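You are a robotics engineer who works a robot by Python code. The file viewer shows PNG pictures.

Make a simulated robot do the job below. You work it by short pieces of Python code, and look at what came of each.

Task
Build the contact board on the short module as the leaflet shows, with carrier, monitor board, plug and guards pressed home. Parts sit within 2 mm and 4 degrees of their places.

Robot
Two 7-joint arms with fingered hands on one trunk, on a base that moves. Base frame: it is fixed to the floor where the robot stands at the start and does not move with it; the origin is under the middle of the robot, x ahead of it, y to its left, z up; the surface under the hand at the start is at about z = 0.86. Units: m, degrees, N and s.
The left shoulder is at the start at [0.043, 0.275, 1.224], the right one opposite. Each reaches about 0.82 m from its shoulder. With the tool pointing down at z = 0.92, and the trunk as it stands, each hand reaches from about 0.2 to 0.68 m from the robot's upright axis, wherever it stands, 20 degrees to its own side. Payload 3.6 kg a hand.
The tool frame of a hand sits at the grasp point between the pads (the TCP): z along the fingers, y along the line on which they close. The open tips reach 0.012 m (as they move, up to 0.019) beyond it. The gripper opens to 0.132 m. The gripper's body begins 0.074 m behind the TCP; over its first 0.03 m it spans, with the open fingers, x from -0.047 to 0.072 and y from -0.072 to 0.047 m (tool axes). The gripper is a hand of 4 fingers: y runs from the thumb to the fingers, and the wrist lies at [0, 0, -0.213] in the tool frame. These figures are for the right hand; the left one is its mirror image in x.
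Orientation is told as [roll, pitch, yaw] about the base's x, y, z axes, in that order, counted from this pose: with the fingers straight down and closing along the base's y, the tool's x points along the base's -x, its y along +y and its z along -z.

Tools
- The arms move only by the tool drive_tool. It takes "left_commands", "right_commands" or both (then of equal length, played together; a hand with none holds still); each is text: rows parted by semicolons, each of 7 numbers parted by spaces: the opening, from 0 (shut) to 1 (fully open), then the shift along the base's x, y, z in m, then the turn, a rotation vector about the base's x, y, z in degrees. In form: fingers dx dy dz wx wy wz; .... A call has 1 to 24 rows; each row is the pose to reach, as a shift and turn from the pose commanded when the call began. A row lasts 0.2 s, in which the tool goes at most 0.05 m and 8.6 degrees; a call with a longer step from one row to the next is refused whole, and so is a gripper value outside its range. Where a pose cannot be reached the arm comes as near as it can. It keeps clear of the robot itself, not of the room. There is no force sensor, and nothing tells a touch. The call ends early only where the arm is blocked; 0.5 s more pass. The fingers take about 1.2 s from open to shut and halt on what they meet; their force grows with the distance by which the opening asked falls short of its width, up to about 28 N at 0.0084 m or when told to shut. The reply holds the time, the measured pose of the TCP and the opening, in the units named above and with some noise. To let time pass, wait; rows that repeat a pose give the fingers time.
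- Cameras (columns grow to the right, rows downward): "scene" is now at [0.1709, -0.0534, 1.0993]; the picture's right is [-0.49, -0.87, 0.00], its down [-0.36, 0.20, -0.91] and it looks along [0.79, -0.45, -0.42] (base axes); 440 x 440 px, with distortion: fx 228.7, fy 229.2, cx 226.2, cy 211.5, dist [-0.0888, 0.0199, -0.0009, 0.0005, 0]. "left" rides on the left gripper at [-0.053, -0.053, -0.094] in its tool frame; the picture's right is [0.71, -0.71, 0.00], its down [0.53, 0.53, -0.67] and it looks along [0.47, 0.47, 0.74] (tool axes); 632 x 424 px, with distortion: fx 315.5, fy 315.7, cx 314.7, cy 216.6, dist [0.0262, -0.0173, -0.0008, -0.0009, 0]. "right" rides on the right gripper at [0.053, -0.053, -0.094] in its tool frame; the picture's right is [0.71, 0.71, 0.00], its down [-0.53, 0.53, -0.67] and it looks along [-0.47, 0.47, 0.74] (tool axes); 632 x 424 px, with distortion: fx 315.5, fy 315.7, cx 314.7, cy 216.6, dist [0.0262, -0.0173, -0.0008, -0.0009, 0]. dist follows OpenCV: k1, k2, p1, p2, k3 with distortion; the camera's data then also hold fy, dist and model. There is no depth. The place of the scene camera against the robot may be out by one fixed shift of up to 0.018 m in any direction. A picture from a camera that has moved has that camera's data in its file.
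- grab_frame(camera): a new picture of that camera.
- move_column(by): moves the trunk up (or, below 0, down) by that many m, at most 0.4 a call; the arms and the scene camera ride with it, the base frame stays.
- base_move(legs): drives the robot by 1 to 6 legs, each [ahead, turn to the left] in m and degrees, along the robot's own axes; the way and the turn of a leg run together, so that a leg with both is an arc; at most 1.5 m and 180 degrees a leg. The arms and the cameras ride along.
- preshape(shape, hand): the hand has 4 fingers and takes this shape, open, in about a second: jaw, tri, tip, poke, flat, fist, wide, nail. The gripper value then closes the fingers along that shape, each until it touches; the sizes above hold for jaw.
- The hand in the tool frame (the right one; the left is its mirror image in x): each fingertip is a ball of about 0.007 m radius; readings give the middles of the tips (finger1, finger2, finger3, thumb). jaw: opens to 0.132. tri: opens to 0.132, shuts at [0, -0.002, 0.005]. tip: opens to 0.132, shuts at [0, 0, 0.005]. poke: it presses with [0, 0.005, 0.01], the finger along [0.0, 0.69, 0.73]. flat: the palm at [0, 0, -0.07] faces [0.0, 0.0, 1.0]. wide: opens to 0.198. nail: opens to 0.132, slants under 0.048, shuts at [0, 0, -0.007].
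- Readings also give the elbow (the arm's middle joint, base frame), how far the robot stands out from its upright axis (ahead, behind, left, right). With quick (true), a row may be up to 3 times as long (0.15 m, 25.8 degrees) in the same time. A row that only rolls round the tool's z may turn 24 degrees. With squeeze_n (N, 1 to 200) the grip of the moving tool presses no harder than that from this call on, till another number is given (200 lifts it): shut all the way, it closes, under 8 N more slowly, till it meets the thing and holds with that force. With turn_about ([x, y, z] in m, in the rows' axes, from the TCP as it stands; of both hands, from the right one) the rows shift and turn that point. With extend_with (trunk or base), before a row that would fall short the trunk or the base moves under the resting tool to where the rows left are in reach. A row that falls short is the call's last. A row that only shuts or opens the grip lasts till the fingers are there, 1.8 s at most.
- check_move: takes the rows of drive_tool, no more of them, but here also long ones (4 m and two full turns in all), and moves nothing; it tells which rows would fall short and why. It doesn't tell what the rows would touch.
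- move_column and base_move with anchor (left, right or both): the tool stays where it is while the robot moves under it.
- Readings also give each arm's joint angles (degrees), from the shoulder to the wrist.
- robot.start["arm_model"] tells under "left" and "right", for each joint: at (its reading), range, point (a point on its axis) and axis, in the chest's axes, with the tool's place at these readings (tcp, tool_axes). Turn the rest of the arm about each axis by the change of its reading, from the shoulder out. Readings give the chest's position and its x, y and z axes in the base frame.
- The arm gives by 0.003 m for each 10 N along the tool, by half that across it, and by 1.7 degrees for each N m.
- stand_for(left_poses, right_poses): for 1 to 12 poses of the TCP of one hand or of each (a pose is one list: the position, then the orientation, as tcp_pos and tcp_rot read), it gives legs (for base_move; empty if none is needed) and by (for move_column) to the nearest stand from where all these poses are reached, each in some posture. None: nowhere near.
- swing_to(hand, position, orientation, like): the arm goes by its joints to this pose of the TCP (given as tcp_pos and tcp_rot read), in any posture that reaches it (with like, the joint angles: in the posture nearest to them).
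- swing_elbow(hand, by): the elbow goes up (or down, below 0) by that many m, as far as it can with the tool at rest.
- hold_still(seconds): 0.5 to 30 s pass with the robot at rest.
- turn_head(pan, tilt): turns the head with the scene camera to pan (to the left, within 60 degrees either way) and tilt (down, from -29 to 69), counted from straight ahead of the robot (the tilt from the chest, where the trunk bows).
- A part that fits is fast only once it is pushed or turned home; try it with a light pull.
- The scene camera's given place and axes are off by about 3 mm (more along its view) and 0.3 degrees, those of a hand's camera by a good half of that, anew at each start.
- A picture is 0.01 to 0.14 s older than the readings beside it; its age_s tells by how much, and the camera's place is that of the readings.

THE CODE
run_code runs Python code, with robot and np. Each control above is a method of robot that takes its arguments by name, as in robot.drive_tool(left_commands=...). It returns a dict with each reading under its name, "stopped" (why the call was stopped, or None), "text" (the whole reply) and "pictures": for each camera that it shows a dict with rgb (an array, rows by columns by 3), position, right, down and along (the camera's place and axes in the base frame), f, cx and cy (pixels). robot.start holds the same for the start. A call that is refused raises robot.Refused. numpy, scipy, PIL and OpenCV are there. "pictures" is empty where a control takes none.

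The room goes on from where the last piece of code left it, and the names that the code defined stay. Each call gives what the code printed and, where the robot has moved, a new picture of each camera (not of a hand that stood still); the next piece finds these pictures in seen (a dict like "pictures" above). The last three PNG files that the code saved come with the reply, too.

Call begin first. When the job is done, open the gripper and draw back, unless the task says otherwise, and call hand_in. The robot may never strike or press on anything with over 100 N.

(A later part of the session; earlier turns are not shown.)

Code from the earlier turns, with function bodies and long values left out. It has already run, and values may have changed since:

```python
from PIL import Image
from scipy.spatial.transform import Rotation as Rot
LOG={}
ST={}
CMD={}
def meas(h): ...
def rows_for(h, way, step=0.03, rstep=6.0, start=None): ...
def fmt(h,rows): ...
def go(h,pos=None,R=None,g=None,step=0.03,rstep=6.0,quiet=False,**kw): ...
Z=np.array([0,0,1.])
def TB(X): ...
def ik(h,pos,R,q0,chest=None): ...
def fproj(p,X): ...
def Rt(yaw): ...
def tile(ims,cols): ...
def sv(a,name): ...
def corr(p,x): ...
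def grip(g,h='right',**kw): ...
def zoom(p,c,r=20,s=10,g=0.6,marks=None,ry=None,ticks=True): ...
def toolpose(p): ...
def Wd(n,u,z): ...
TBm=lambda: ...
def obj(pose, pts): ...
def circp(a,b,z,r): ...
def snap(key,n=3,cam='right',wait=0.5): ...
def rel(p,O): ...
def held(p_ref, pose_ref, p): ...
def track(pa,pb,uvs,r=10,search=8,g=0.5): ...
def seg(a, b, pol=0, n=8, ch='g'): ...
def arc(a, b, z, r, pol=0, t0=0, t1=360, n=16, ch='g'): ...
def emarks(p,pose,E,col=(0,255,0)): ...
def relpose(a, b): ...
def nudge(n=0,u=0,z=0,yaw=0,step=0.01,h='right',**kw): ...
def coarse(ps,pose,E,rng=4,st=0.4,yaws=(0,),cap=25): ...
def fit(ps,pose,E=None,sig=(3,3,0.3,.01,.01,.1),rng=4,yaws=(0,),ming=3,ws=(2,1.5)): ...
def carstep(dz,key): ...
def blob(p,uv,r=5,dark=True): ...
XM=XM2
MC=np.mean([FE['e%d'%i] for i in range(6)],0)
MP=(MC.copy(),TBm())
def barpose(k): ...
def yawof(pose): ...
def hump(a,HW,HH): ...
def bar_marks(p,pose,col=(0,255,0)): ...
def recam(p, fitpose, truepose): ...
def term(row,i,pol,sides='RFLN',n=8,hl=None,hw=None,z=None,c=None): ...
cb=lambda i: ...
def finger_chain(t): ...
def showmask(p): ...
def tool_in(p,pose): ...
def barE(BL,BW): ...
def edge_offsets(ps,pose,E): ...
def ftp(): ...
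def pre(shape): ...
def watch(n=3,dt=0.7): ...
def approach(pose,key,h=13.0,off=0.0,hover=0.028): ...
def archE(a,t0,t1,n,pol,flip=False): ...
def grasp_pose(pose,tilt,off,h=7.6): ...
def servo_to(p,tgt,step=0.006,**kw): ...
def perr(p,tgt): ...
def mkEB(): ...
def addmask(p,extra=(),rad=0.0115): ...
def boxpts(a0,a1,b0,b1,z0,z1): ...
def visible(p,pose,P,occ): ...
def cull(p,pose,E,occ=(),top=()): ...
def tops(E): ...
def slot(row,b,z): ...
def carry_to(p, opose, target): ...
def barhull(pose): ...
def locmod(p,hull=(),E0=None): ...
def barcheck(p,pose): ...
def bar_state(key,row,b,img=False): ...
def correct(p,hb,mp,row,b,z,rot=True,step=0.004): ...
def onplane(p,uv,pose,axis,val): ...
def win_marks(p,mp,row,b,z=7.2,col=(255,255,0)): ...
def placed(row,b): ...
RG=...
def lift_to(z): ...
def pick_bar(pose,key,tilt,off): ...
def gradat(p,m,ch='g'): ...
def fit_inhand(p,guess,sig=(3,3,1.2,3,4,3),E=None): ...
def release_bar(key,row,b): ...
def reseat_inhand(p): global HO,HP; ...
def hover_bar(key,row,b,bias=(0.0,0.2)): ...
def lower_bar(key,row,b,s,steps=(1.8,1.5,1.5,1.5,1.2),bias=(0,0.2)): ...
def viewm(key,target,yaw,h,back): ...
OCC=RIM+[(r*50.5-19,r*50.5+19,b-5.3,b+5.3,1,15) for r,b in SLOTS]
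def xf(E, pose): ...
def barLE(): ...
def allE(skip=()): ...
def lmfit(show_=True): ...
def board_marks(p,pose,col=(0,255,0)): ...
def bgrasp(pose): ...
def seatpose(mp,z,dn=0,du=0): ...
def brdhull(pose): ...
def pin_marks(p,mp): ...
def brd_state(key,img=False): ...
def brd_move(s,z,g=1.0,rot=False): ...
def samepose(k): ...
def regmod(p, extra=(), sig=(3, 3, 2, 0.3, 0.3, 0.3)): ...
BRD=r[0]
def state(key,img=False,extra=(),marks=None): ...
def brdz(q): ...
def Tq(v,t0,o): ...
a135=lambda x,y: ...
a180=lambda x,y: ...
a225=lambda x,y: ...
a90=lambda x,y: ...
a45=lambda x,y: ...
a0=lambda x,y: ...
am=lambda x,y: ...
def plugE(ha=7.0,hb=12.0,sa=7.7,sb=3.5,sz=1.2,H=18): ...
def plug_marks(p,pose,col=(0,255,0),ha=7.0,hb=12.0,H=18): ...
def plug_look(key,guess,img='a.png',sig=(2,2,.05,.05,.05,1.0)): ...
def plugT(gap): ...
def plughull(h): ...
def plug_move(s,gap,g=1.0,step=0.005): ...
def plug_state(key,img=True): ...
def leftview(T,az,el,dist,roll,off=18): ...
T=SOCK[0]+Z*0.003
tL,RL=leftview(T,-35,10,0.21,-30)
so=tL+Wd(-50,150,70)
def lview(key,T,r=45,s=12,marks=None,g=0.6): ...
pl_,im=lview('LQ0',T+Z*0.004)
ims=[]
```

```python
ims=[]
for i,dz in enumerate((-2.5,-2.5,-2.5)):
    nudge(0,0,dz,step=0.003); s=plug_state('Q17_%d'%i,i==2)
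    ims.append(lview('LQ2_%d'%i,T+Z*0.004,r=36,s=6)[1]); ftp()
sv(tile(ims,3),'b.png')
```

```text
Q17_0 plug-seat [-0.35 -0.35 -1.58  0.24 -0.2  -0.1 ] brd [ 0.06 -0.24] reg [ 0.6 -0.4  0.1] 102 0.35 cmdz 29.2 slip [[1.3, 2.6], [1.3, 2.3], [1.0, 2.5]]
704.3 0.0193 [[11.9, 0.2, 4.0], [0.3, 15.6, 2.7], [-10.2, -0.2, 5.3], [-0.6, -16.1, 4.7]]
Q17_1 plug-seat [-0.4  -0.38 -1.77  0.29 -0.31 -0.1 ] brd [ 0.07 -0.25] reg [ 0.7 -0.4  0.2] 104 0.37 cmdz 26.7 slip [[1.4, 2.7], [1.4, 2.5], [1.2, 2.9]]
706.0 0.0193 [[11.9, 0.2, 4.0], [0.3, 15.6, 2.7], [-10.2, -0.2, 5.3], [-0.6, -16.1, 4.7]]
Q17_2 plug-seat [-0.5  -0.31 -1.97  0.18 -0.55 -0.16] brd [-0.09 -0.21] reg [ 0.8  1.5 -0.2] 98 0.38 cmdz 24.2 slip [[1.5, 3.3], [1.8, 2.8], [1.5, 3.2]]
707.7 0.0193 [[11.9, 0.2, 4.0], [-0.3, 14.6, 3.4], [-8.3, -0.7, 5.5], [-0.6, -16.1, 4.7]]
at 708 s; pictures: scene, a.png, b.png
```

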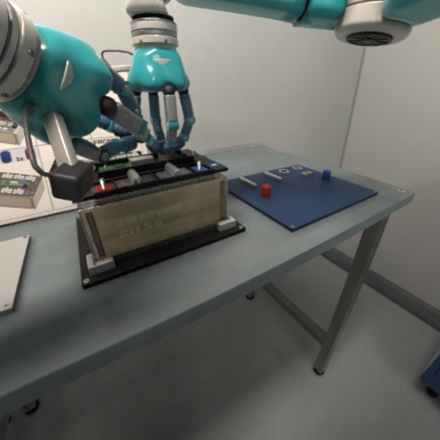

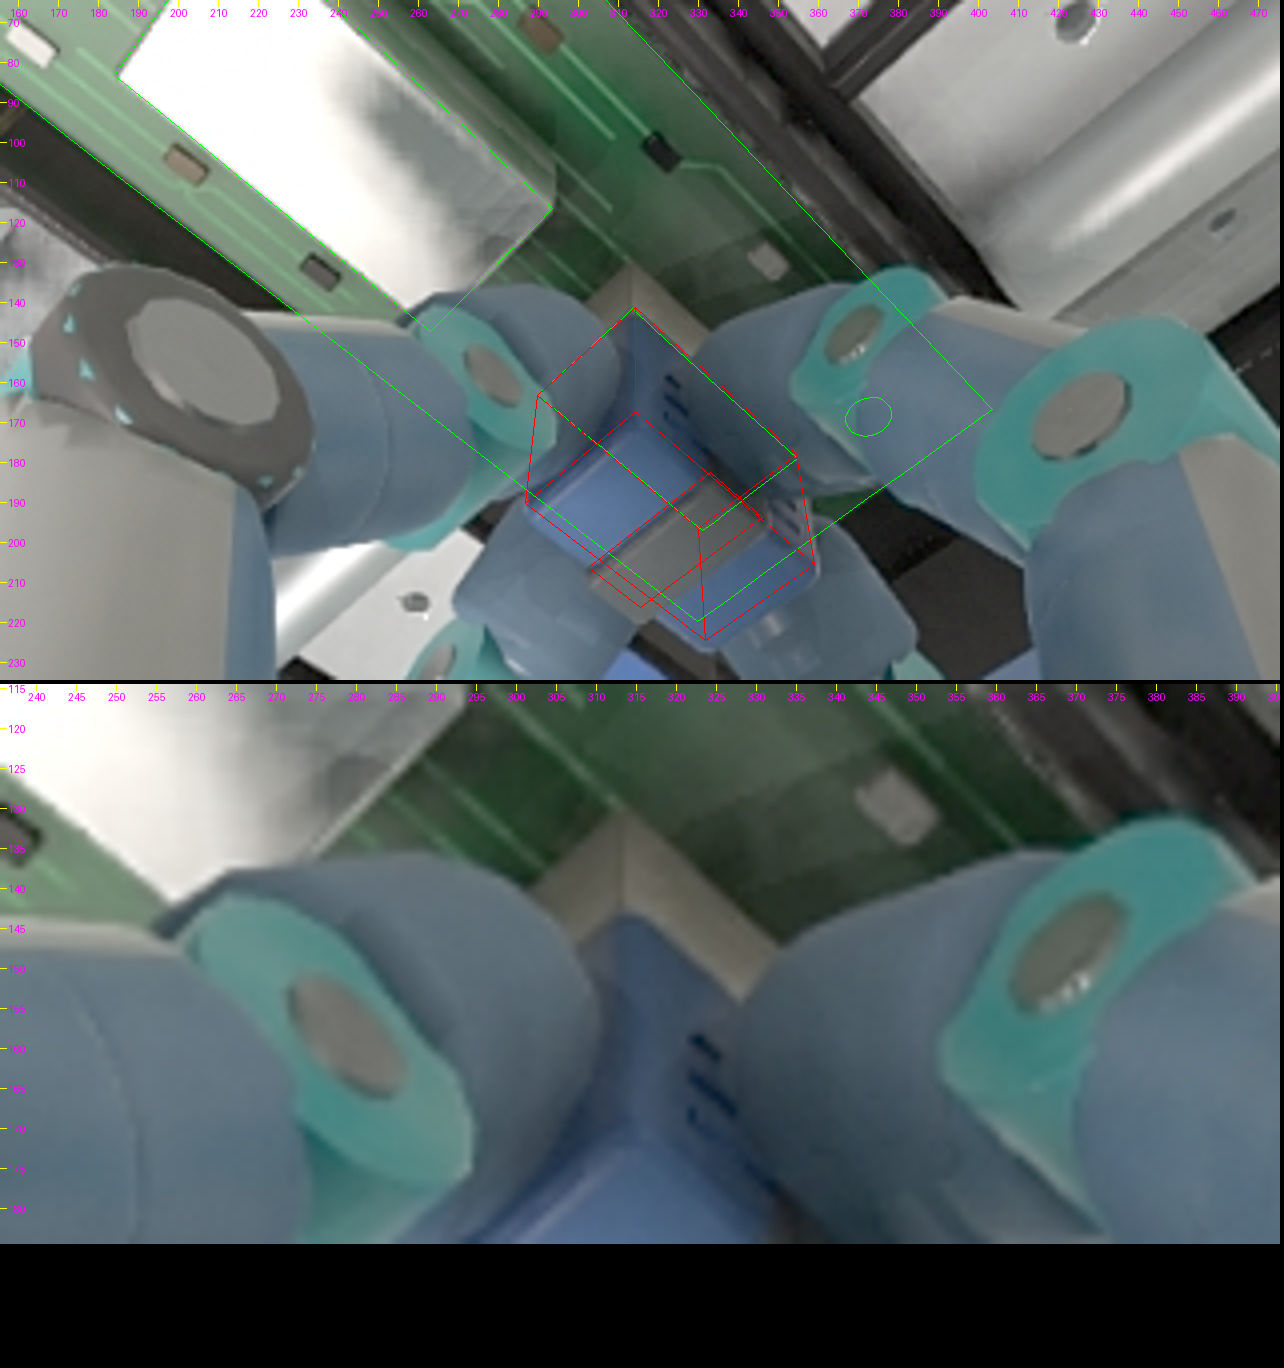

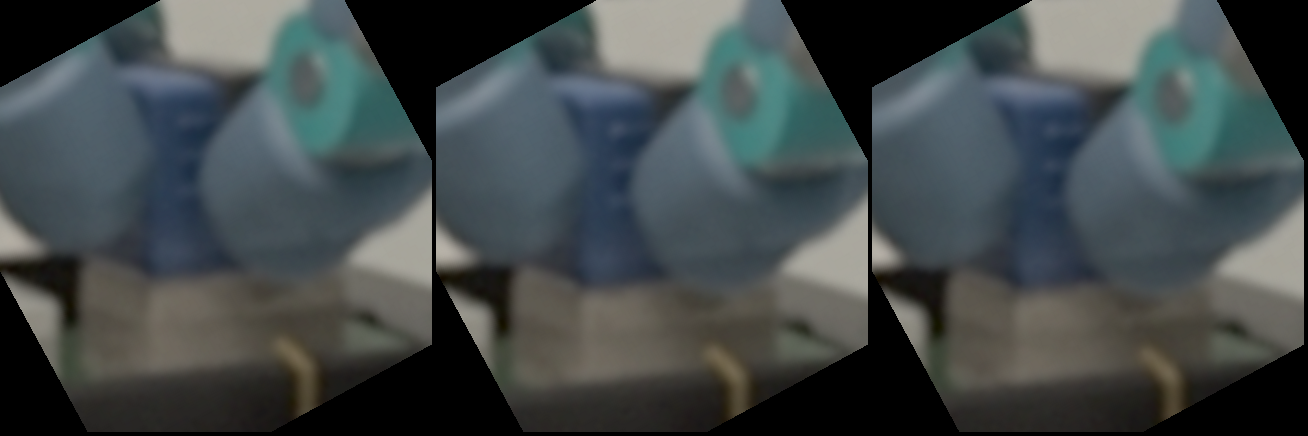

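```python
ims=[]
for i,dz in enumerate((11,1.5,1.5)):
    nudge(0,0,dz,step=0.004); s=plug_state('Q18_%d'%i,False)
    ims.append(lview('LQ3_%d'%i,T+Z*0.004,r=36,s=6)[1]); ftp()
sv(tile(ims,3),'b.png')
```

```text
Q18_0 plug-seat [-0.69 -0.92 -1.5  -0.24  0.12  0.07] brd [ 0.09 -0.62] reg [ 0.1  0.3 -0.2] 101 0.36 cmdz 35.2 slip [[1.4, 2.0], [1.1, 1.9], [1.1, 1.9]]
709.5 0.0193 [[11.9, 0.2, 4.0], [-0.3, 14.6, 3.4], [-9.7, -0.4, 5.6], [-0.6, -16.1, 4.7]]
Q18_1 plug-seat [-0.73 -0.95 -1.49 -0.23  0.2   0.05] brd [ 0.12 -0.63] reg [ 0.1  0.3 -0.2] 101 0.29 cmdz 36.7 slip [[1.5, 1.8], [1.0, 1.7], [1.0, 1.9]]
710.9 0.0193 [[11.9, 0.2, 4.0], [-0.3, 14.6, 3.4], [-9.7, -0.4, 5.6], [-0.6, -16.1, 4.7]]
Q18_2 plug-seat [-0.64 -0.77 -0.92 -0.25  0.2   0.02] brd [ 0.11 -0.42] reg [ 1.6 -0.3 -0.2] 94 0.35 cmdz 38.2 slip [[1.1, 1.6], [0.8, 1.4], [0.9, 1.7]]
712.2 0.0192 [[11.9, 0.2, 4.0], [-0.3, 14.6, 3.4], [-9.7, -0.4, 5.6], [-0.6, -16.1, 4.7]]
at 712 s; pictures: scene, b.png
```

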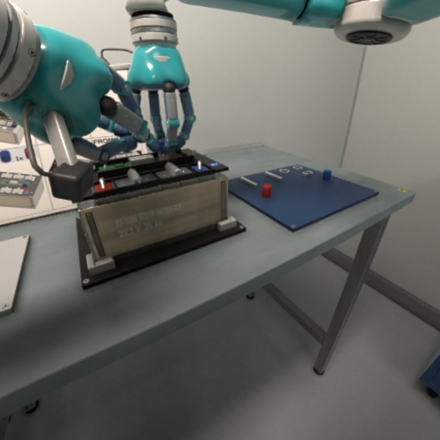

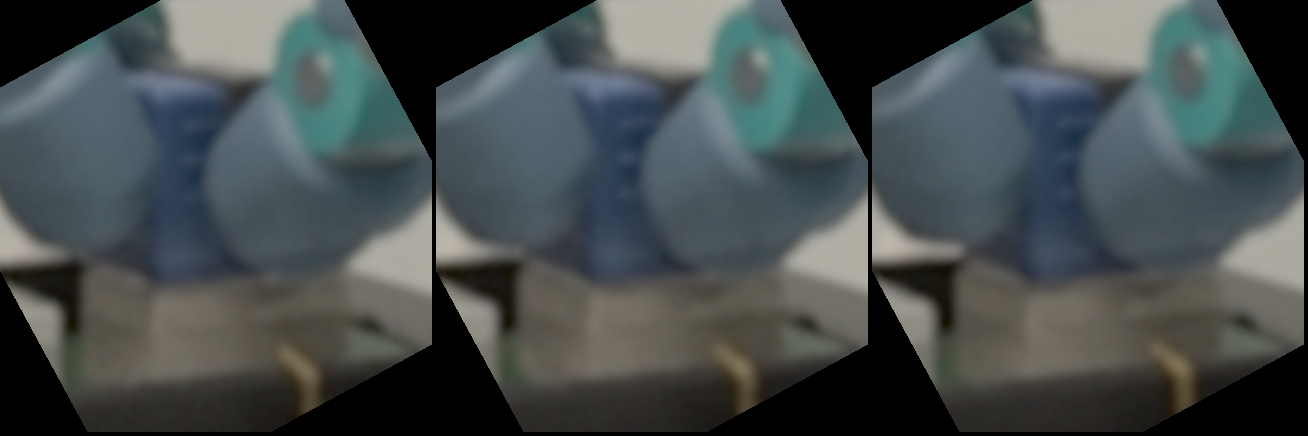

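```python
nudge(0,0,1.2,step=0.004); s=plug_state('Q19',False); ims=[lview('LQ4_0',T+Z*0.004,r=36,s=6)[1]]
nudge(0,0,-11,step=0.003); s=plug_state('Q20',False); ims.append(lview('LQ4_1',T+Z*0.004,r=36,s=6)[1])
nudge(0,0,7,step=0.004)
grip(0.26); watch(1)
nudge(0,0,26,step=0.007); ims.append(lview('LQ4_2',T+Z*0.004,r=36,s=6)[1])
sv(tile(ims,3),'b.png')
```

```text
Q19 plug-seat [-0.66 -0.76 -0.94 -0.25  0.18  0.02] brd [ 0.02 -0.4 ] reg [ 1.6 -0.3 -0.1] 93 0.37 cmdz 39.4 slip [[1.1, 1.4], [0.8, 1.4], [0.9, 1.7]]
Q20 plug-seat [-0.66 -0.73 -1.84 -0.06 -0.28 -0.04] brd [ 0.11 -0.42] reg [ 0.   0.2 -0.4] 96 0.38 cmdz 28.4 slip [[1.5, 2.8], [1.6, 2.5], [1.5, 2.9]]
grip 0.26 t 717.6 w 0.0349 [[0.0239, 0.0, 0.0042], [0.0, 0.0241, 0.005], [-0.025, 0.0002, 0.0045], [-0.0007, -0.0247, 0.0051]]
718.3 0.0346 [[24.2, -0.3, 5.8], [0.0, 24.1, 5.0], [-23.9, -0.1, 6.4], [-0.7, -24.7, 5.1]]
at 720 s; pictures: scene, right, b.png
```

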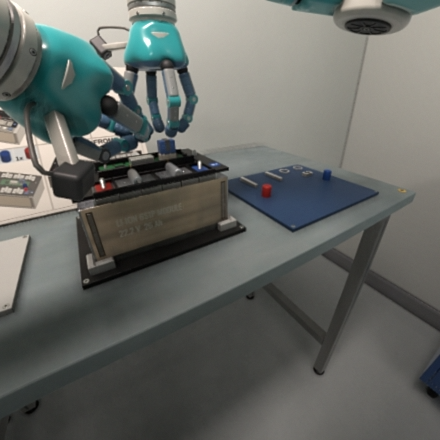

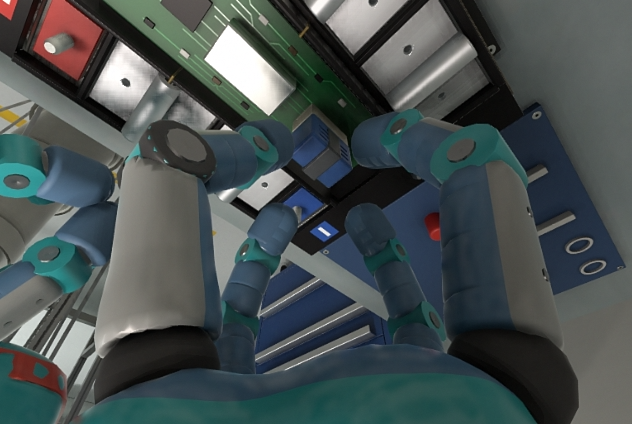

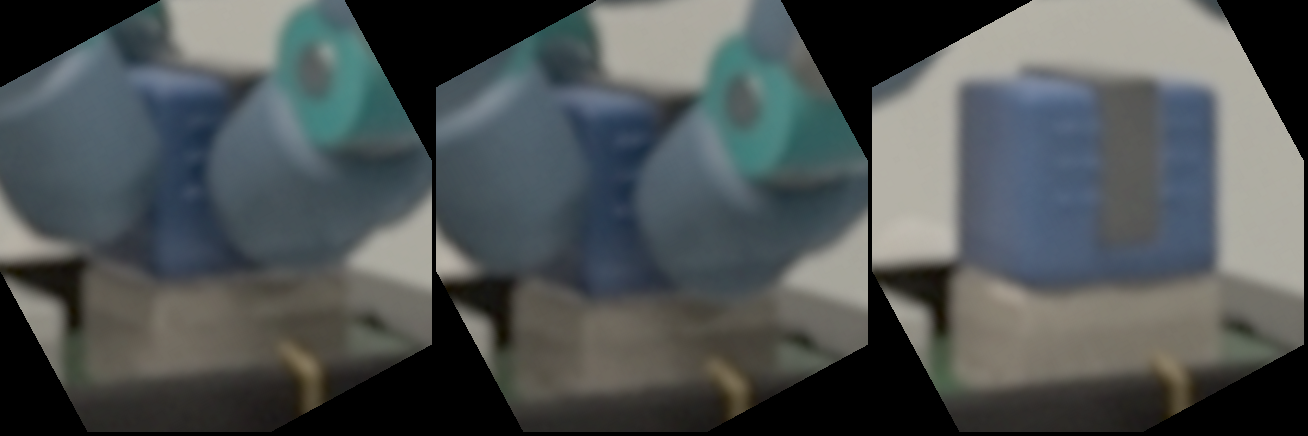

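```python
go('left',tL+Wd(-12,25,8),RL,step=0.015,quiet=True)
go('left',so+Wd(0,40,0),RL,step=0.03,quiet=True)
lift_to(1.05); grip(0.9)
go('right',RG*[1,1,0]+Z*1.05,Rt(180),step=0.035,quiet=True)
print((TB(RG-MC)*1e3).round(1))
for yaw in (180,135,90,45):
    p=viewm('RG%d'%yaw,RG,yaw,0.045,0.01)
ims=[]
for k in ('RG180','RG135','RG90','RG45'):
    p=corr(LOG[k],XM); c=fproj(p,RG-Z*0.01)[0]
    ims.append(zoom(p,c,45,7,0.55,[(fproj(p,obj((RG,TBm()),circp(0,0,z,10))),(0,255,0)) for z in(0,-20.5)]))
sv(tile(ims,2),'a.png')
```

```text
grip 0.9 t 724.8 w 0.1177 [[0.0662, -0.0001, 0.0048], [0.0, 0.0647, 0.0053], [-0.0661, -0.0003, 0.0056], [0.0001, -0.0665, 0.0045]]
[ -21.7 -234.1  -72.8]
right t 728.2 pos [0.4457, -0.5048, 0.9354] rot [0.1, -0.2, 163.2] w 0.1177 J [52.5, 81.2, -55.2, 100.9, -91.1, 83.3, -49.0] stop None
right t 730.2 pos [0.4462, -0.5129, 0.9374] rot [0.2, -0.1, 118.3] w 0.1177 J [54.1, 82.2, -57.3, 100.0, -89.9, 82.4, -5.5] stop None
right t 732.3 pos [0.4403, -0.5197, 0.9352] rot [0.1, 0.1, 73.2] w 0.1177 J [52.8, 83.4, -56.5, 100.4, -89.7, 82.0, 38.7] stop None
right t 734.4 pos [0.4319, -0.5201, 0.9342] rot [-0.1, 0.2, 28.3] w 0.1177 J [51.5, 84.7, -55.7, 102.1, -89.6, 81.6, 84.0] stop None
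at 734 s; pictures: scene, right, left, a.png
```

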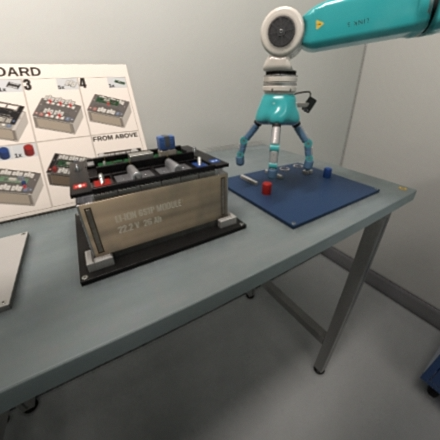

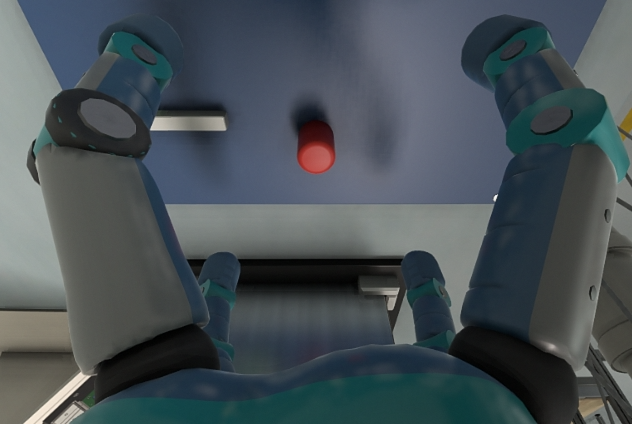

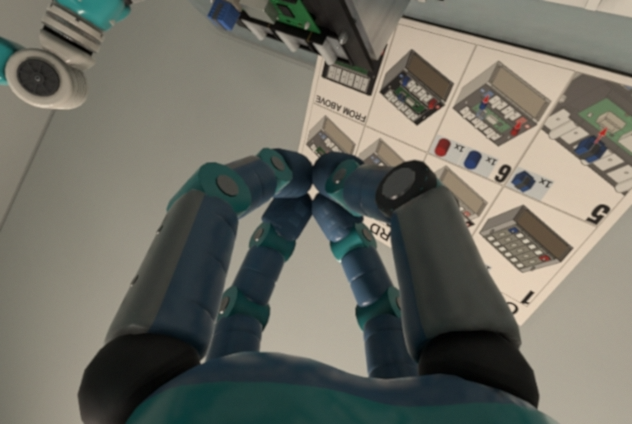

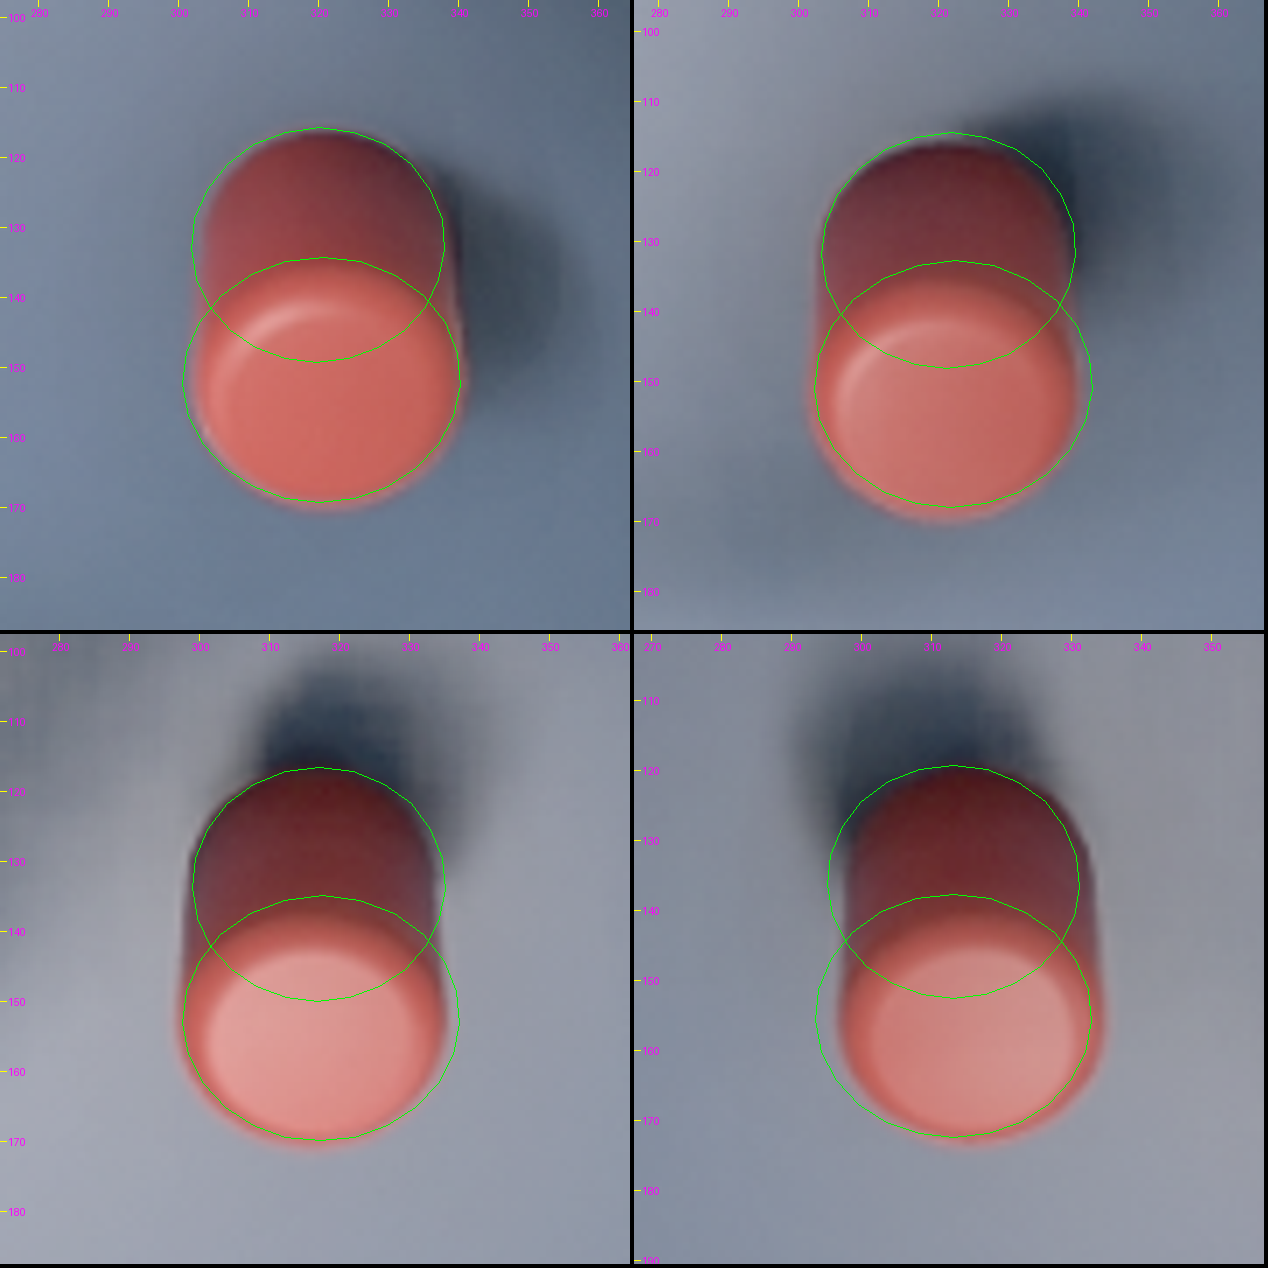

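```python
def guardE(p,pose,H=23.5,R=10.0,f=2.5,ch='r',parts='BST'):
    C=pose[1].T@(np.array(p['position'])-pose[0])*1000; az=np.degrees(np.arctan2(C[1],C[0])); d=np.hypot(C[0],C[1]); hw=np.degrees(np.arccos(R/d)); E=[]
    if 'B' in parts: E.append(arc(0,0,0.0,R,0,az-hw+8,az+hw-8,18,ch))
    if 'S' in parts:
        for s_ in(1,-1):
            a=np.radians(az+s_*hw); E.append(seg((R*np.cos(a),R*np.sin(a),1.5),(R*np.cos(a),R*np.sin(a),H-f-1),0,8,ch))
    if 'T' in parts:
        th=np.radians(np.linspace(az+hw+8,az+360-hw-8,20)); c=np.c_[(R-f)*np.cos(th),(R-f)*np.sin(th),H-f+0*th]; t=np.c_[-np.sin(th),np.cos(th),0*th]
        m=np.cross(t,c-C); m/=np.linalg.norm(m,axis=1,keepdims=True); m*=np.sign((m*(np.c_[np.cos(th),np.sin(th),0.3+0*th])).sum(1))[:,None]
        E.append(dict(P=c+f*m,T=t,pol=0,ch=ch))
    return E
RGB0=(RG*[1,1,0]+Z*0.8688,TBm())
RV={k:corr(LOG[k],XM) for k in ('RG180','RG135','RG90','RG45')}
for H in (22,23,24):
  for R_ in (9.7,10):
    out=[]
    for k,p in RV.items():
        r=fit(p,RGB0,guardE(p,RGB0,H,R_),sig=(3,3,.01,.01,.01,.01),rng=2.8); out.append((r[1]['x'][:2].round(1).tolist(),round(r[1]['med'],2),[v[0] for v in r[1]['per'].values()]))
    print(H,R_,out)
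```

```text
22 9.7 [([0.2, -0.5], np.float64(0.39), [0.29, 0.11, -0.54, 0.6]), ([-0.8, 0.5], np.float64(0.39), [0.31, 0.11, -0.3, 0.69]), ([-0.2, 1.0], np.float64(0.18), [0.74, -0.17, 0.23, 0.04]), ([-1.3, 0.7], np.float64(0.28), [0.88, -0.23, 0.25, 0.19])]
22 10 [([0.1, -0.7], np.float64(0.2), [0.0, -0.3, 0.05, -0.05]), ([-1.0, 0.5], np.float64(0.25), [0.01, -0.34, 0.4, 0.04]), ([0.0, 0.7], np.float64(0.5), [-0.01, -0.65, 1.1, -0.04]), ([-1.2, 0.5], np.float64(0.41), [0.11, -1.07, 0.63, -0.03])]
23 9.7 [([0.3, -0.4], np.float64(0.1), [0.09, 0.09, -0.56, 0.09]), ([-0.7, 0.5], np.float64(0.19), [0.14, 0.04, -0.2, 0.11]), ([0.3, 0.5], np.float64(0.21), [0.15, -0.24, 0.45, 0.1]), ([-1.3, 0.2], np.float64(0.21), [0.12, -0.39, 0.26, 0.04])]
23 10 [([0.3, -0.6], np.float64(0.39), [-0.29, -0.24, 0.2, -0.51]), ([-0.8, 0.4], np.float64(0.31), [-0.22, -0.27, 0.59, -0.39]), ([0.2, 0.3], np.float64(0.3), [-0.29, -0.35, 1.4, -0.17]), ([-1.1, 0.2], np.float64(0.36), [-0.24, -1.35, 0.4, -0.29])]
24 9.7 [([0.5, -0.2], np.float64(0.34), [-0.29, 0.06, -0.45, -0.42]), ([-0.3, 0.5], np.float64(0.29), [-0.25, 0.06, -0.09, -0.24]), ([0.6, 0.3], np.float64(0.29), [-0.27, -0.29, 0.57, -0.24]), ([-1.3, -0.2], np.float64(0.32), [-0.24, -0.49, 0.31, -0.32])]
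24 10 [([0.2, -0.7], np.float64(0.19), [-0.08, -0.22, 0.28, -1.3]), ([-0.9, 0.3], np.float64(0.27), [-0.1, -0.09, 0.85, -1.08]), ([0.1, 0.1], np.float64(0.23), [-0.24, 0.06, 1.6, -0.67]), ([-0.9, 0.2], np.float64(0.28), [-0.17, -1.62, -0.03, -0.88])]
at 734 s; pictures: none, as the robot has not moved
```

```python
GH,GR=22.8,9.85
def guard_marks(p,pose,col=(0,255,0)):
    return [(fproj(p,obj(pose,e['P'])),col) for e in guardE(p,pose,GH,GR)]
def guard_look(key,guess,ch,img='a.png',sig=(3,3,.01,.01,.01,.01),yaw=135):
    p=addmask(snap(key,3)); E=cull(p,guess,guardE(p,guess,GH,GR,ch=ch)); r=fit(p,guess,E,sig=sig,rng=2.8,ming=2)
    t,R=toolpose(p); print(key,'fit',r[1]['x'][:3].round(2),r[1]['n'],round(r[1]['med'],2),'tool-guard',(TB(t-r[0][0])*1e3).round(2),np.degrees(Rot.from_matrix(R@Rt(yaw).T).as_rotvec()).round(2))
    if img: sv(zoom(p,(316,160),70,7,0.55,guard_marks(p,r[0])),img)
    return p,r[0]
gb=(RGB0[0]+Wd(-0.3,0.2,0),TBm())
go('right',gb[0]+Z*0.065,Rt(135),step=0.02,rstep=8,quiet=True)
grip(0.27); watch(2)
go('right',gb[0]+Z*0.040,Rt(135),step=0.012,quiet=True)
p,gb=guard_look('R0',gb,'r',None)
servo_to(p,(gb[0]+Z*0.028,Rt(135))); p,gb=guard_look('R1',gb,'r',None)
servo_to(p,(gb[0]+Z*0.0205,Rt(135))); p,gb=guard_look('R2',gb,'r')
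```

```text
grip 0.27 t 739.5 w 0.0343 [[0.0223, 0.0003, 0.0056], [-0.0002, 0.0227, 0.0048], [-0.0222, -0.0006, 0.0059], [0.0003, -0.0248, 0.0054]]
740.2 0.0346 [[23.2, 0.3, 4.9], [-0.3, 24.2, 5.1], [-24.1, 0.5, 5.3], [0.4, -25.2, 5.2]]
740.9 0.0346 [[23.2, 0.3, 4.9], [-0.3, 24.2, 5.1], [-24.1, 0.5, 5.3], [0.4, -25.2, 5.2]]
R0 fit [ 1.29 -0.04  0.  ] 48 0.22 tool-guard [-1.37  1.04 40.71] [0.17 0.2  0.08]
R1 fit [-2.15 -0.77  0.  ] 48 0.33 tool-guard [-0.47 -0.91 27.27] [-0.27 -0.02 -0.05]
R2 fit [1.46 0.08 0.  ] 51 0.31 tool-guard [-1.05  0.59 20.5 ] [-0.19 -0.1   0.01]
at 745 s; pictures: scene, right, a.png
```

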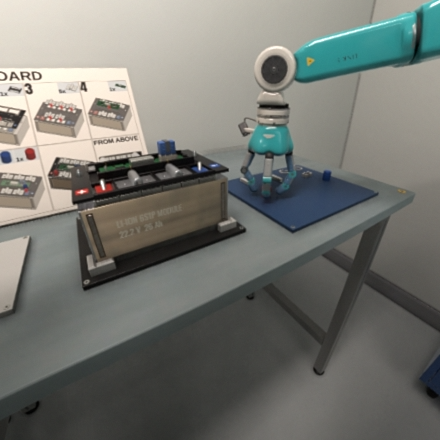

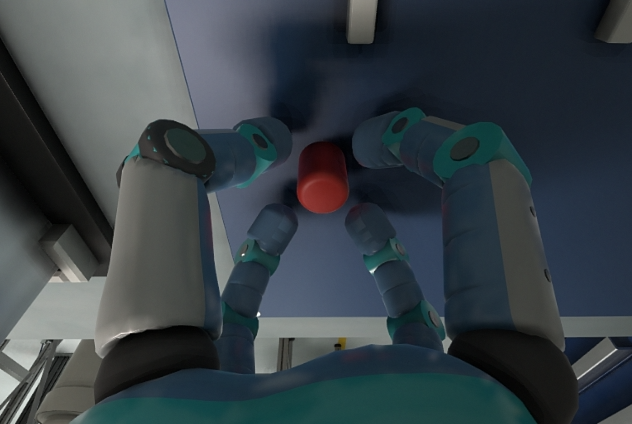

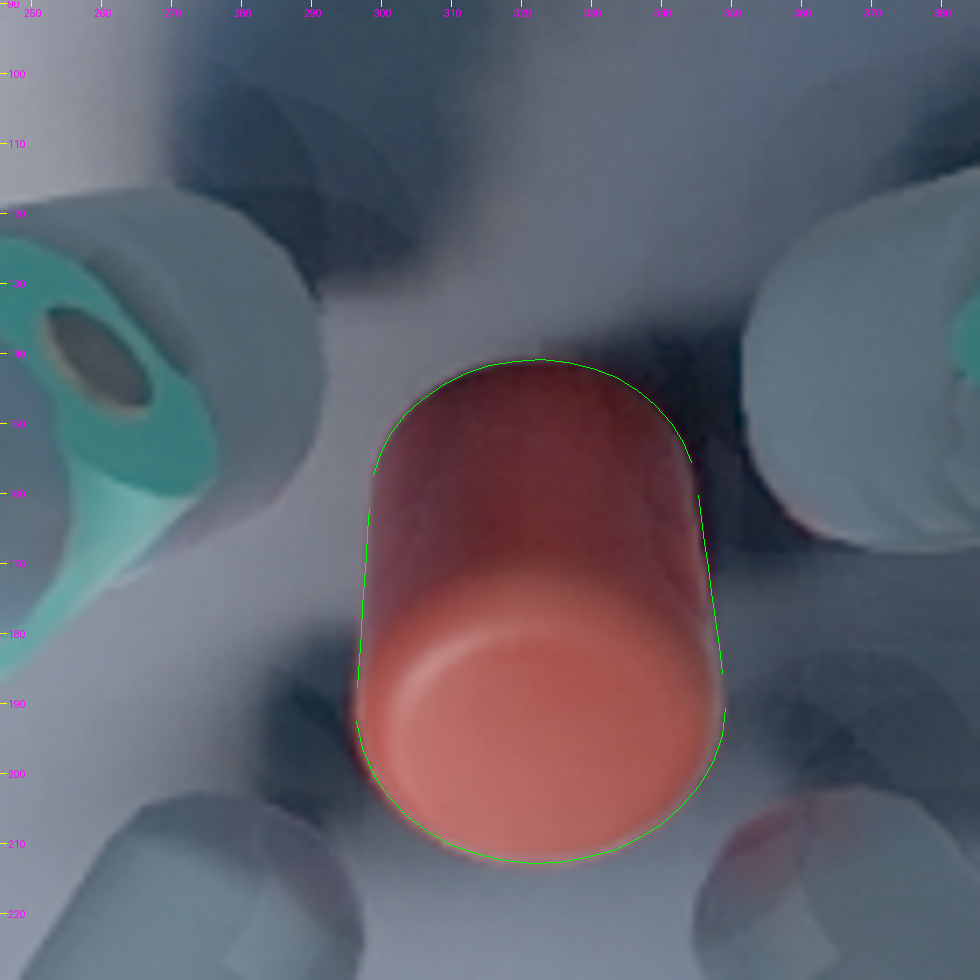

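```python
nudge(0.8,-0.5,0); p0,gb=guard_look('R3',gb,'r',None)
grip(0.0,squeeze_n=5); watch(2)
p1=snap('R4',2)
grip(0.0,squeeze_n=20); watch(1)
p2=snap('R5',2)
nudge(0,0,12,step=0.004); p3=snap('R6',4); ftp()
sv(tile([zoom(q,(320,175),42,5,0.55,guard_marks(q,held(p0,gb,q)),ry=55) for q in (p1,p2,p3)],3),'a.png')
```

```text
R3 fit [ 0.75  0.19 -0.  ] 48 0.3 tool-guard [ 0.4  -0.54 19.97] [-0.21 -0.12  0.01]
grip 0.0 t 747.5 w 0.0116 [[0.0136, -0.0001, 0.0054], [-0.0003, 0.0146, 0.0055], [-0.015, 0.0004, 0.0061], [-0.0009, -0.012, 0.0063]]
748.2 0.0118 [[13.6, -0.1, 5.4], [-0.3, 14.6, 5.5], [-15.0, 0.4, 6.1], [-0.9, -12.0, 6.3]]
748.9 0.0118 [[13.6, -0.1, 5.4], [-0.3, 14.6, 5.5], [-15.0, 0.4, 6.1], [-0.9, -12.0, 6.3]]
grip 0.0 t 749.9 w 0.0115 [[0.0132, 0.0009, 0.0046], [0.0004, 0.0139, 0.0052], [-0.0144, -0.0002, 0.0051], [-0.0009, -0.012, 0.0063]]
750.6 0.0114 [[13.7, 0.1, 4.9], [0.4, 13.9, 5.2], [-14.4, -0.2, 5.1], [-0.1, -11.9, 6.2]]
752.5 0.0114 [[13.7, 0.1, 4.9], [0.4, 13.9, 5.2], [-14.4, -0.2, 5.1], [-0.1, -11.9, 6.2]]
at 753 s; pictures: scene, right, a.png
```

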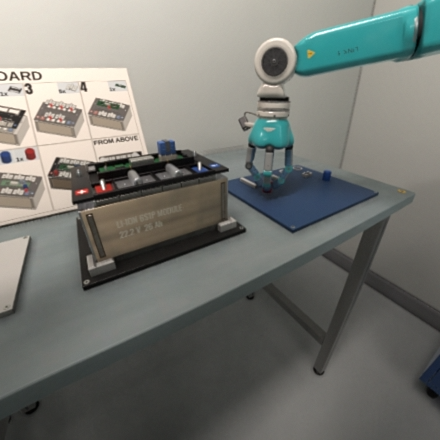

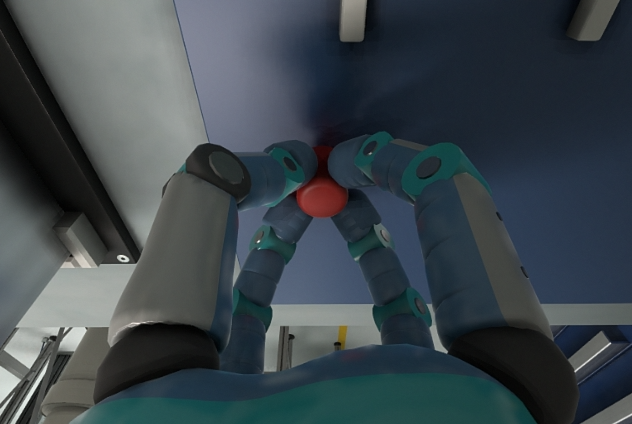

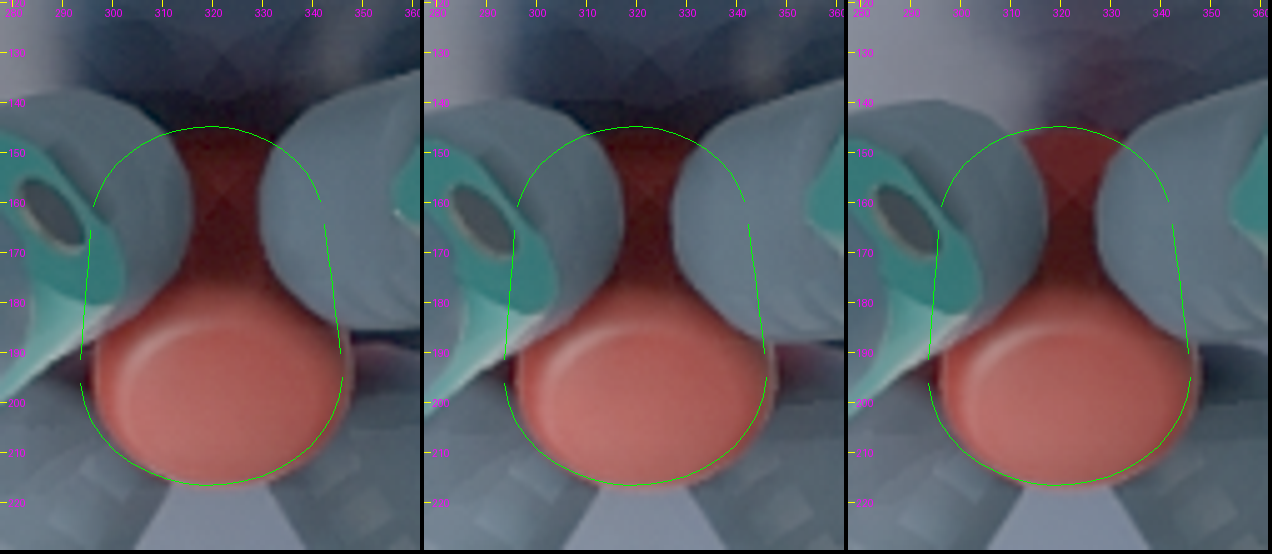

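```python
def guard_inhand(p,guess,ch,img='a.png'):
    p['mask']=np.zeros(p['rgb'].shape[:2],np.uint8)
    E=guardE(p,guess,GH,GR,ch=ch)
    def sub(e,ok): return dict(e,P=e['P'][ok],T=e['T'][ok])
    C=guess[1].T@(np.array(p['position'])-guess[0])*1000; az=np.degrees(np.arctan2(C[1],C[0]))
    E=[arc(0,0,0,GR,0,az-18,az+18,8,ch),E[3]]
    r=fit(p,guess,E,sig=(2,2,.2,1.5,1.5,.01),rng=1.6,ming=2); print('inhand',r[1]['x'].round(2),r[1]['n'],round(r[1]['med'],2),r[1]['per'])
    if img: sv(zoom(p,(320,175),42,9,0.55,guard_marks(p,r[0]),ry=50),img)
    return r[0]
HP=p3; HO=guard_inhand(p3,held(p0,gb,p3),'r')
t,R=toolpose(p3); print((TB(HO[0]-t)*1e3).round(2))
STL=obj(MP,[(-51.4,66.7,0)])[0]; STR=obj(MP,[(-51.65,-67.9,0)])[0]
q0=ST['left_joint angles']
for az in (-90,-75):
  for roll in (-60,-30,0,30):
    t,R=leftview(STL+Z*0.012,az,10,0.2,roll)
    best=ik('left',t,R,q0)
    print(az,roll,(TB(t-MC)*1e3).round(0),'z',TB(R[:,2]).round(2),'wrist',(TB(t-0.213*R[:,2]-MC)*1e3).round(0),best)
```

```text
inhand [-0.1  -1.18 -0.01 -1.88 -1.05  0.  ] 28 0.17 {0: (0.0, 8), 1: (-0.04, 20)}
[ -0.52  -0.63 -19.98]
-90 -60 [-24. 145.  43.] z [-0.35 -0.86 -0.36] wrist [ 50. 329. 120.] (array([  91.4,   11.8, -114. ,   34.4, -164. ,  -80.7,  -90.2]), 0.03)
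-90 -30 [-36. 143.  54.] z [-0.2  -0.84 -0.51] wrist [  6. 321. 162.] (array([ 102. ,   23.1, -116.9,   63.1, -164. ,  -56.6, -118.5]), 0.01)
-90 0 [-52. 142.  58.] z [ 0.   -0.83 -0.56] wrist [-53. 319. 177.] (array([ 106.2,   31.6, -115.3,   84.8, -164. ,  -32.3, -147.3]), 0.01)
-90 30 [-68. 143.  53.] z [ 0.21 -0.84 -0.5 ] wrist [-112.  322.  160.] (array([ 106.1,   36.7, -111.7,   99.9, -164. ,  -10.3, -172. ]), 18.3)
-75 -60 [-45. 149.  43.] z [-0.11 -0.93 -0.36] wrist [-21. 346. 120.] (array([  94.3,   29.5, -110.2,   72.2, -161. ,  -48.2,  -93.3]), 0.01)
-75 -30 [-56. 144.  54.] z [ 0.02 -0.86 -0.51] wrist [-61. 328. 162.] (array([ 102.1,   34. , -111.8,   87.2, -164. ,  -29.7, -115. ]), 0.01)
-75 0 [-72. 139.  58.] z [ 0.22 -0.8  -0.56] wrist [-118.  310.  177.] (array([ 105.3,   37.6, -110.5,  102.4, -164. ,   -6.7, -141.2]), 0.0)
-75 30 [-87. 136.  53.] z [ 0.42 -0.76 -0.5 ] wrist [-176.  297.  160.] (array([  99.2,   39.5, -103.1,  114.3, -164. ,   17.6, -172. ]), 5.83)
at 753 s; pictures: a.png
```

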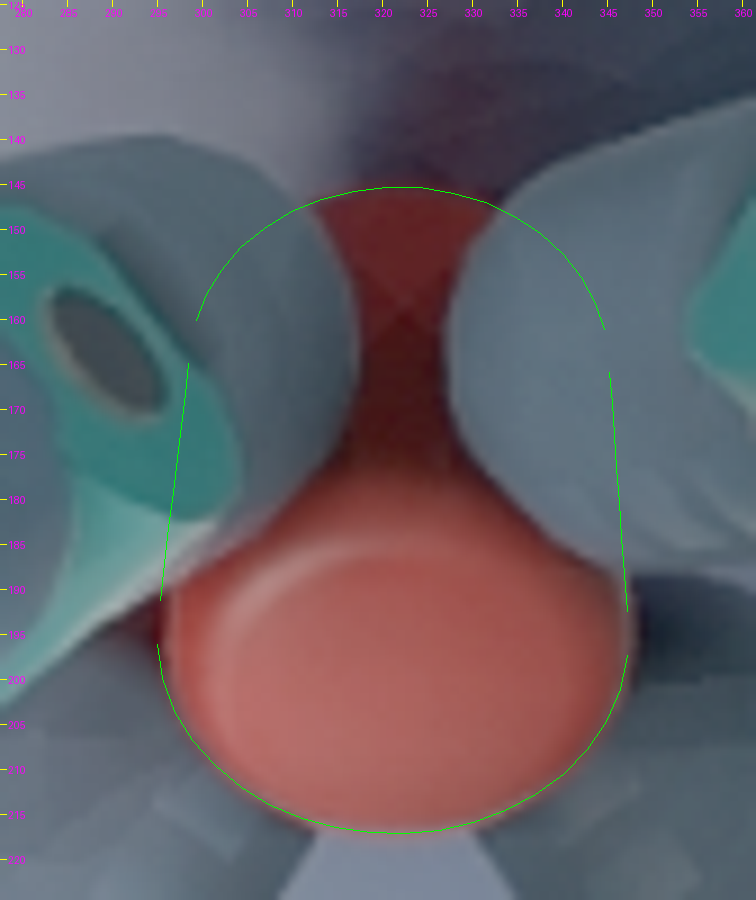

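```python
HO=(held(p0,gb,p3)[0]+Wd(-0.25,-0.95,0),held(p0,gb,p3)[1])
def guardhull(h): return [obj(h,circp(0,0,0,10.5)),obj(h,np.r_[circp(0,0,0,10.5),circp(0,0,23,10.5)])]
def guard_state(key,stud,img=True):
    p=snap(key,2); h=held(HP,HO,p); q,i=regmod(p,guardhull(h),sig=(3,3,1.5,.1,.1,.2)); h=held(HP,HO,q)
    e=relpose(h,(stud,TBm())); tr=track(HP,p,[(322,215),(303,203),(341,203)],r=6,search=5)
    print(key,'guard-stud',e[:5],'reg',i['x'][:3].round(1),i['n'],round(i['med'],2),'cmdz',round((CMD['right'][0]-MC)[2]*1e3,1),'slip',tr[:,:2].round(1).tolist())
    if img:
        mk=[(fproj(q,obj((stud,TBm()),circp(0,0,z,2.5))),(255,255,0)) for z in(2.5,15.4)]
        sv(zoom(q,(316,135),160,4,0.6,board_marks(q,BRD)+guard_marks(q,h)+mk+emarks(q,MP,cull(q,MP,allE(),OCC),(255,0,255)),ry=105),'a.png')
    return q,h,e
def guard_move(s,stud,z,g=1.0,step=0.005):
    q,h,e=s; servo_to(q,carry_to(q,h,(stud+Wd((1-g)*e[0],(1-g)*e[1],z),h[1])),step=step)
lift_to(1.065)
go('right',STL*[1,1,0]+Z*1.065,Rt(135),step=0.03,quiet=True)
go('right',STL+Z*0.052,Rt(135),step=0.012,quiet=True)
s=guard_state('R7',STL)
```

```text
R7 guard-stud [-2.62 -1.19 32.14  0.31  0.31] reg [0.9 0.2 0.1] 56 0.23 cmdz 52.0 slip [[-3.5, -0.4], [0.3, -0.6], [-0.3, -0.3]]
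at 759 s; pictures: scene, right, a.png
```

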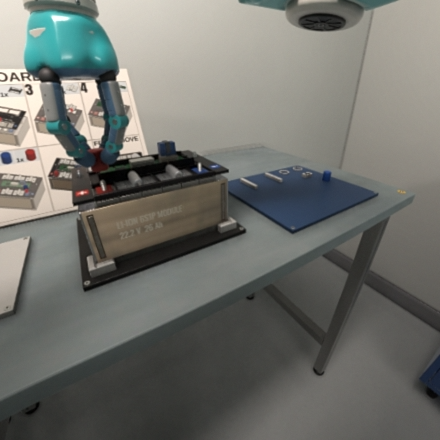

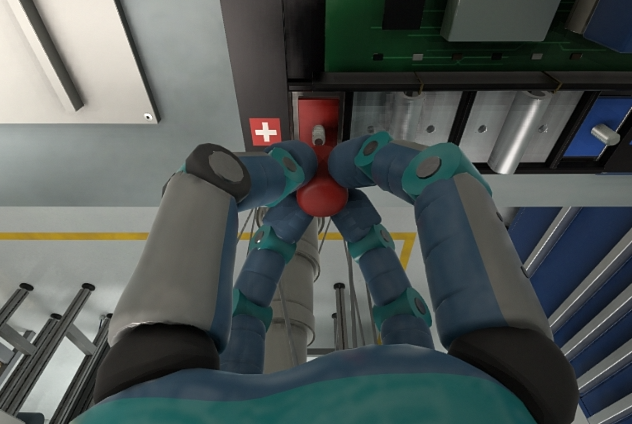

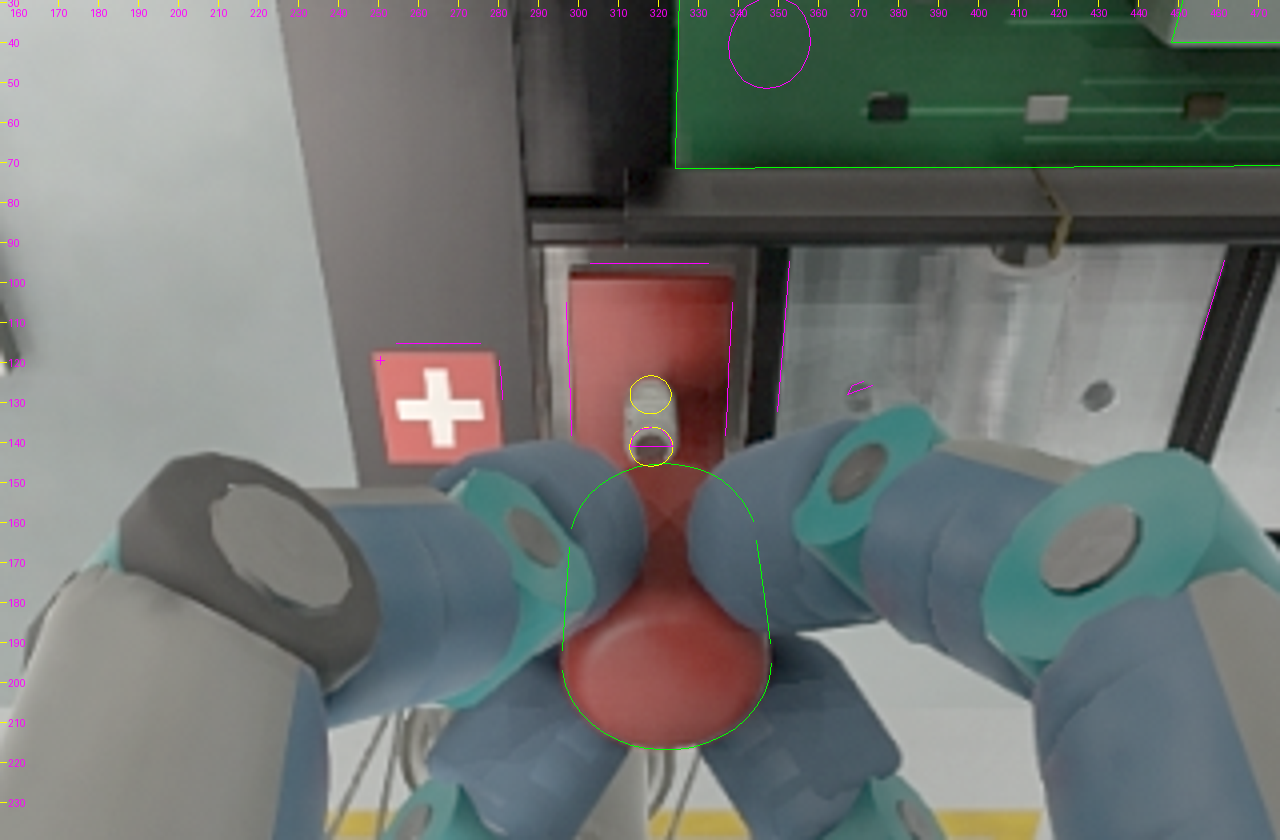

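```python
guard_move(s,STL,24); s=guard_state('R8',STL,False)
guard_move(s,STL,20); s=guard_state('R9',STL,False)
TG=STL+Z*0.014
tL2,RL2=leftview(TG,-80,8,0.2,-20); print(TB(tL2-MC)*1e3)
so2=tL2+Wd(-15,70,50)
rows=rows_for('left',[(so2,RL2,None),(tL2,RL2,None)],0.03,7); print(len(rows))
print(robot.check_move(left_commands=fmt('left',rows[:24]))['text'][:600])
```

```text
R8 guard-stud [ 1.21  1.   24.52  0.31  0.46] reg [-0.2  1.6  0.4] 43 0.22 cmdz 43.9 slip [[-3.2, -0.4], [0.5, -0.4], [-0.2, -0.4]]
R9 guard-stud [-0.58  0.38 20.6   0.33  0.36] reg [ 0.3  1.  -0.4] 33 0.19 cmdz 39.3 slip [[-3.4, -0.5], [0.5, -0.5], [-0.2, -0.3]]
[-54.9056 144.3036  55.5446]
10
every row is in reach
left fingertips at the last pose, as now bent (base frame): [[0.505, -0.14, 1.012], [0.507, -0.148, 1.021], [0.52, -0.147, 1.017], [0.516, -0.141, 1.007]]
at 762 s; pictures: scene, right
```

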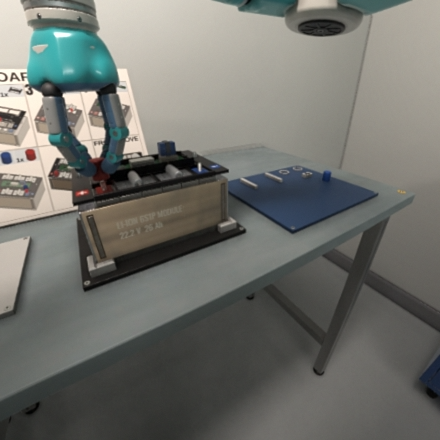

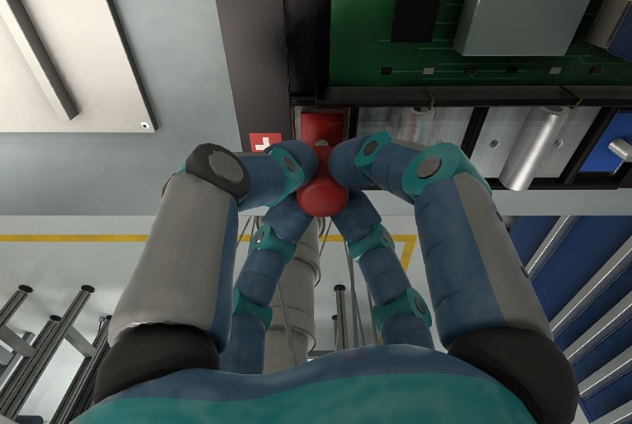

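```python
go('left',so2,RL2,step=0.03,rstep=7)
go('left',tL2,RL2,step=0.015)
pl_,im=lview('LR0',TG+Z*0.006,r=45,s=10); sv(im,'a.png')
```

```text
left t 763.6 pos [0.5179, -0.0677, 1.068] rot [57.6, 18.8, 152.4] w 0.0031 J [115.5, 42.9, -126.7, 94.8, -148.5, -40.0, -138.2] stop None
left t 765.3 pos [0.514, -0.1387, 1.0187] rot [57.7, 18.7, 152.7] w 0.0031 J [108.6, 31.0, -121.5, 86.6, -146.3, -34.0, -139.1] stop None
at 766 s; pictures: scene, left, a.png
```

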